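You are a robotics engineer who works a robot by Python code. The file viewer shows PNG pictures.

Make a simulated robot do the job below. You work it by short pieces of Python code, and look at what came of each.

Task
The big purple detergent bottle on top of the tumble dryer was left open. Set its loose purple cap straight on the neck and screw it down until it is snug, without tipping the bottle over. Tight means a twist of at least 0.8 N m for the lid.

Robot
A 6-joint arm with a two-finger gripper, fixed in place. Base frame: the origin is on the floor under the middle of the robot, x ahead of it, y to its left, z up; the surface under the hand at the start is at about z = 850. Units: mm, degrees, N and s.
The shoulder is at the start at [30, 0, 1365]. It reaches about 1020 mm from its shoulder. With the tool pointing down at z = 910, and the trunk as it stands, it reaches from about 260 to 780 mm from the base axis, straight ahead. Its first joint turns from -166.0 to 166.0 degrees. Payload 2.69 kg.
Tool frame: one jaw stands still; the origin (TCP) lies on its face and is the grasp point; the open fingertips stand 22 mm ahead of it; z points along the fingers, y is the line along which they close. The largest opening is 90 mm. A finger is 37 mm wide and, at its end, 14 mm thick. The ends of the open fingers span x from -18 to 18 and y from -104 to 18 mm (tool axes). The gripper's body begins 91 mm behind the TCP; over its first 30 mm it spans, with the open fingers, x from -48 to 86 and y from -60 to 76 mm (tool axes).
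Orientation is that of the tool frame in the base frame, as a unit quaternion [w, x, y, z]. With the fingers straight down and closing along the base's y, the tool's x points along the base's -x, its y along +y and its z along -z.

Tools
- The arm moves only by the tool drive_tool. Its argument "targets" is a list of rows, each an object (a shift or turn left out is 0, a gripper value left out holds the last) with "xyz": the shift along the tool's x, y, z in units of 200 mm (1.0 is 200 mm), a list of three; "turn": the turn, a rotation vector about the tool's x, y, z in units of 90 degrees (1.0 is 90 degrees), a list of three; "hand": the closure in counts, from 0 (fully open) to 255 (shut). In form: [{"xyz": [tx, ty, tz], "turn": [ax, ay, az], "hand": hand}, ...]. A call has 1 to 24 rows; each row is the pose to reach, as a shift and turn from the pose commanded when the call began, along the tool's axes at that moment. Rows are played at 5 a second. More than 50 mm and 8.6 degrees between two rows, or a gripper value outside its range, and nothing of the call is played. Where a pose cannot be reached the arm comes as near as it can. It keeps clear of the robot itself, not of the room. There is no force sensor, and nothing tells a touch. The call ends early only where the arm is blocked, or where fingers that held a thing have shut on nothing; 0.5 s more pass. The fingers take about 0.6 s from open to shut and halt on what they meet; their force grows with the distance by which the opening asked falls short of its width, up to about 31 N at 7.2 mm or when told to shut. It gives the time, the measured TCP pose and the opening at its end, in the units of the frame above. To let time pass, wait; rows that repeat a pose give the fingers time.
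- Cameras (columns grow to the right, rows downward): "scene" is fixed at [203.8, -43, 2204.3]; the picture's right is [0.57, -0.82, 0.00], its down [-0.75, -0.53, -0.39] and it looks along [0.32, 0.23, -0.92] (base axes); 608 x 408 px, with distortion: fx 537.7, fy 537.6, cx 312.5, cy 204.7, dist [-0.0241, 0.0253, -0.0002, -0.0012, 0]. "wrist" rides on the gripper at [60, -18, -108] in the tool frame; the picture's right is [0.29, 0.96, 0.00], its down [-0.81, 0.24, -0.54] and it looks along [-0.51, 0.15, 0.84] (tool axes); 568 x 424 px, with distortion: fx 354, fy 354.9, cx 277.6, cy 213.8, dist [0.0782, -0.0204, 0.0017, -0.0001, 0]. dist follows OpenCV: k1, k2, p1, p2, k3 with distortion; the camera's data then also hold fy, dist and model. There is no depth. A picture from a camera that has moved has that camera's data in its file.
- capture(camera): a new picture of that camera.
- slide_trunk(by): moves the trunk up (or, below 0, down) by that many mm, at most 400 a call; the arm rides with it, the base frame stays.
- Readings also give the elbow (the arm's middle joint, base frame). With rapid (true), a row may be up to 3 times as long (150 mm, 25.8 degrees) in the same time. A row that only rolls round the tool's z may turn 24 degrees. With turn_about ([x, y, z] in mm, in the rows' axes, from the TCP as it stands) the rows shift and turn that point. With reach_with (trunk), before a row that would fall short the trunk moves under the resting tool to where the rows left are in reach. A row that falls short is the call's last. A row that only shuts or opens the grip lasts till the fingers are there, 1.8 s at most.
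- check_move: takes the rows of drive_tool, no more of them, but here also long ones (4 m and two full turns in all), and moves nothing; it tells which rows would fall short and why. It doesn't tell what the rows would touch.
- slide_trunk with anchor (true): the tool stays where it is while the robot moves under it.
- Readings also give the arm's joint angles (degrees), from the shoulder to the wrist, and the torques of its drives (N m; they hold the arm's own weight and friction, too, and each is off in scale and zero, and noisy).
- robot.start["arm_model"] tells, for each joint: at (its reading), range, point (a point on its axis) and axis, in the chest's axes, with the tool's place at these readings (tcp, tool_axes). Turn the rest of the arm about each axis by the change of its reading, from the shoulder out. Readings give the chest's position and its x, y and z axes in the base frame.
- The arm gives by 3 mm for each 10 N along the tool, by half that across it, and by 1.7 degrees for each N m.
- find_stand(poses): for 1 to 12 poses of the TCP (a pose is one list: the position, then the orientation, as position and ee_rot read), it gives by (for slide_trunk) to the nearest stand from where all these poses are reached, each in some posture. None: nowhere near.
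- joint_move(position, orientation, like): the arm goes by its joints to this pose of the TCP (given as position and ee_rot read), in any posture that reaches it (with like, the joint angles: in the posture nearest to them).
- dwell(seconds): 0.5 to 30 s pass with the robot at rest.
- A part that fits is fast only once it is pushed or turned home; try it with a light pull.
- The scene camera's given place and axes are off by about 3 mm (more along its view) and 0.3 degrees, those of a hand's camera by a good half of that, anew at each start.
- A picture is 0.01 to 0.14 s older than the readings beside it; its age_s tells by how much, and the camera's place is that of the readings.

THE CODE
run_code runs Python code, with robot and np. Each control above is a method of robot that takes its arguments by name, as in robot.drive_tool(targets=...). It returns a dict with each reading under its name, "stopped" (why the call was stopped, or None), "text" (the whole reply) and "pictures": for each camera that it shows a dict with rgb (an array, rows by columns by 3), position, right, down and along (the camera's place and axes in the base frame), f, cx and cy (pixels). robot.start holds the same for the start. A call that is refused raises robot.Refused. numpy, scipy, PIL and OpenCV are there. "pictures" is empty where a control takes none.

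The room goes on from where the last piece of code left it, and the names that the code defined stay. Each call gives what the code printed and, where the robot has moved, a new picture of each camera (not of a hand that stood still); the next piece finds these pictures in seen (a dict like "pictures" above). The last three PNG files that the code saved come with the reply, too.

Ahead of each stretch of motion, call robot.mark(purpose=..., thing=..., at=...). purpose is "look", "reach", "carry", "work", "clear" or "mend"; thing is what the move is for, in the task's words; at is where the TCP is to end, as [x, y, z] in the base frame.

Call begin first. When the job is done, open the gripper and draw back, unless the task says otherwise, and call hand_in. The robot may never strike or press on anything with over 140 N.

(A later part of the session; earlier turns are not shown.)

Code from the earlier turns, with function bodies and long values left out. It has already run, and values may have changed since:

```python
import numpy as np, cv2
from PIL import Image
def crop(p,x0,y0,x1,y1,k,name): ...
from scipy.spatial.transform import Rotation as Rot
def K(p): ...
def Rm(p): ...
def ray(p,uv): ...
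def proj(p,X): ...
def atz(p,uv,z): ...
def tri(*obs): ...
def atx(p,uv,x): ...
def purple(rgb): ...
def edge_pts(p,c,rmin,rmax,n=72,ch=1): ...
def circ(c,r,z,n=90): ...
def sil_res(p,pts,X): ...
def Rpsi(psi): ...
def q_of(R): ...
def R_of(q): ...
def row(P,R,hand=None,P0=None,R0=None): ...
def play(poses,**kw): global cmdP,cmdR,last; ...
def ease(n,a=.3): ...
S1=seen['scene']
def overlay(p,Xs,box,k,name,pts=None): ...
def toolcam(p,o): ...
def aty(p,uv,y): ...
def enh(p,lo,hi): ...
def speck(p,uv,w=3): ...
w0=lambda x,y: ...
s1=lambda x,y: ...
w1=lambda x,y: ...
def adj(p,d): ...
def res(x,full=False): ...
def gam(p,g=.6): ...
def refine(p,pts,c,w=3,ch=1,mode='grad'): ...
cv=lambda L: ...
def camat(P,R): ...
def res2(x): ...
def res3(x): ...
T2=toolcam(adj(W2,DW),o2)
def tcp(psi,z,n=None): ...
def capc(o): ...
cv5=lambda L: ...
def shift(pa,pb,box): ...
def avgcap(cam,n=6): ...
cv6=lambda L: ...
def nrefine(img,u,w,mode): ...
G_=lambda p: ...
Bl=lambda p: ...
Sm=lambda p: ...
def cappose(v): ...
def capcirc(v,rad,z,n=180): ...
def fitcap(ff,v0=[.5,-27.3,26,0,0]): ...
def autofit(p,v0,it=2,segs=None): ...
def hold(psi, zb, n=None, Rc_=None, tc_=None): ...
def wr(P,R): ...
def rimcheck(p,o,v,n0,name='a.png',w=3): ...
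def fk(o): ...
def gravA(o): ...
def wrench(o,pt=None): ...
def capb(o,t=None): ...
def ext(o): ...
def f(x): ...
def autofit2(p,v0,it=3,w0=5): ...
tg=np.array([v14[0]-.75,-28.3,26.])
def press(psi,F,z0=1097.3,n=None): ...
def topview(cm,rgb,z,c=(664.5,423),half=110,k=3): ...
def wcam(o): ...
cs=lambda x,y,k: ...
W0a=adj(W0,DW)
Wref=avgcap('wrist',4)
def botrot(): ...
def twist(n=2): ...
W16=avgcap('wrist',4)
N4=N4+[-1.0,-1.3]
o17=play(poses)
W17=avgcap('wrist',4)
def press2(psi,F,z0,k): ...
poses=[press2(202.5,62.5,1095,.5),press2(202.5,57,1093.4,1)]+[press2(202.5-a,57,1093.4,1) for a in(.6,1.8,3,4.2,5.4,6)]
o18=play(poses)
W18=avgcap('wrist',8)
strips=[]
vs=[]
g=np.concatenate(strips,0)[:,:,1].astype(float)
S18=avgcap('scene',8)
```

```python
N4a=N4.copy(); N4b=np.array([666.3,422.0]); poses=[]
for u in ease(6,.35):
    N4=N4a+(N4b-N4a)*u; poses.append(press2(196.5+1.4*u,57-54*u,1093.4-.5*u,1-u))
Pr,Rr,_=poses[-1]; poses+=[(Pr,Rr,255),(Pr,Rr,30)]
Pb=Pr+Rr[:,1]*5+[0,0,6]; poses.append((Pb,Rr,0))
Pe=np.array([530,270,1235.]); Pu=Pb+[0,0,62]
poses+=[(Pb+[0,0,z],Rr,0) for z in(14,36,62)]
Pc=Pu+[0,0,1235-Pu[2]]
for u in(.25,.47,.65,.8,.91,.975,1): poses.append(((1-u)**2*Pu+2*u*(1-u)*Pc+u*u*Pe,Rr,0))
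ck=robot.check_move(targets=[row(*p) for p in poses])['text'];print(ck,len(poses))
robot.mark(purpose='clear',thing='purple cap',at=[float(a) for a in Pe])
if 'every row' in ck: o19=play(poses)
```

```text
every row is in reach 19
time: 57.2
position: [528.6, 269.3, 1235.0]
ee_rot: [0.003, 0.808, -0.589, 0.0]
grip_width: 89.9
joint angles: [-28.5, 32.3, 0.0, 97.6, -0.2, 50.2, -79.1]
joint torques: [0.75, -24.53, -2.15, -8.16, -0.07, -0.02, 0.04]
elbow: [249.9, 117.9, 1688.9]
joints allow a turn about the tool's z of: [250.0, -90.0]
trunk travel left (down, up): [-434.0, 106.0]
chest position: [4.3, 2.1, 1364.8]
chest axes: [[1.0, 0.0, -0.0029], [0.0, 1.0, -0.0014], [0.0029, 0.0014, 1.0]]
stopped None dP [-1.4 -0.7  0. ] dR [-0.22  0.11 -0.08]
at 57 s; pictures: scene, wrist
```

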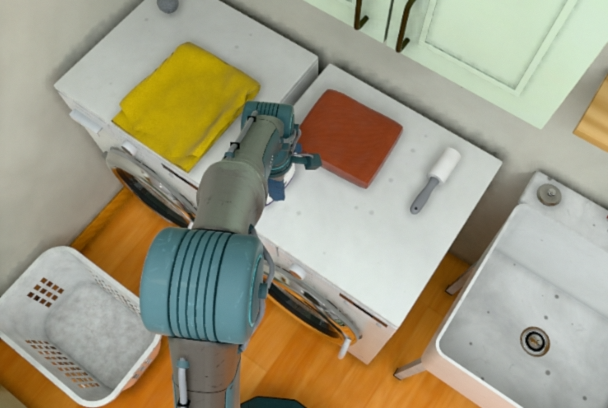

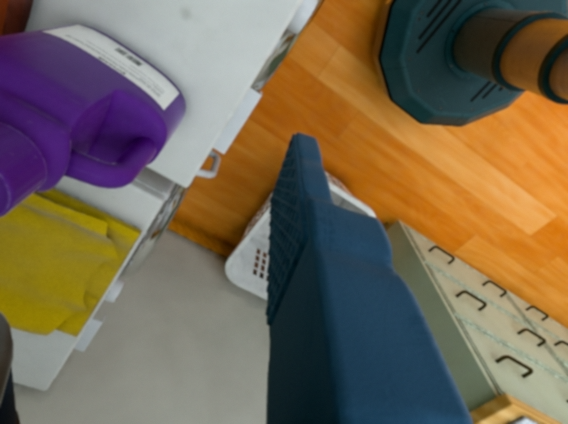

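```python
W19=avgcap('wrist');cm=wcam(o19);cm['rgb']=W19['rgb']
overlay(gam(cm,.55),[(circ([665.5,422],28,1096.5,40),(0,255,0)),(circ([665.5,422],27,1135.8,40),(255,255,0))],(0,10,220,240),5,'a.png')
a=atz(cm,(179.5,93),864.6);b=atz(cm,(164,110),943.5);print(a,b)
print('turned',np.degrees(np.arctan2(363.94-420,615.43-661))-np.degrees(np.arctan2(a[1]-422,a[0]-665.5)))
S19=avgcap('scene');print('towel',shift(S1,S19,(345,165,385,192)),'roller',shift(S1,S19,(425,145,465,185)))
```

```text
[598.1  386.06 864.6 ] [598.39 384.79 943.5 ]
turned 22.822673087219528
towel [-0.27 -0.25  0.91  1.62] roller [ 0.01 -0.05  1.   -0.56]
at 57 s; pictures: a.png
```

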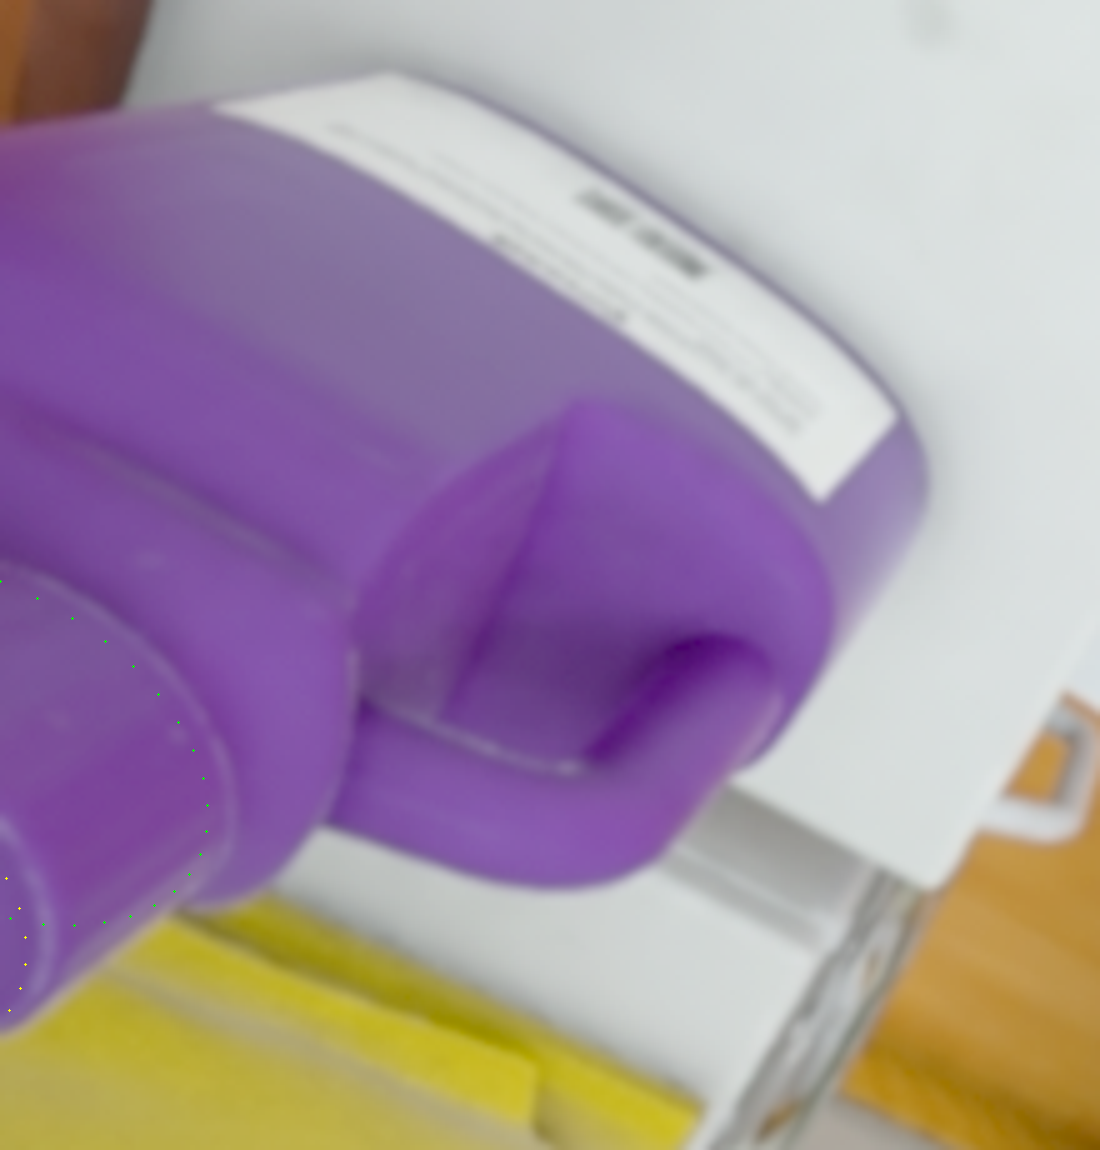

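```python
c19=lambda x,y:(x/5-.5,10+y/5-.5)
n19=atz(cm,c19(897,415),864.6);f19=atz(cm,c19(392,72),864.6)
nt=atz(cm,c19(822,502),943.5);ft=atz(cm,c19(210,106),943.5)
n0=atz(W0a,(390+163/6-.5,115+178/6-.5),864.6);f0=atz(W0a,(390+93/6-.5,115+545/6-.5),864.6)
ang=lambda a,b:(round(float(np.degrees(np.arctan2(b[1]-a[1],b[0]-a[0]))),1),round(float(np.linalg.norm(b-a)),1),(a+b)/2)
print(ang(n0,f0),ang(n19,f19),ang(nt,ft))
```

```text
(18.7, 122.4, array([673.98, 383.76, 864.6 ])) (-1.4, 126.9, array([662.41, 384.41, 864.6 ])) (-1.4, 126.5, array([661.74, 383.23, 943.5 ]))
at 57 s; pictures: none, as the robot has not moved
```

Request:
hand_in()

```text
Handed in.
```

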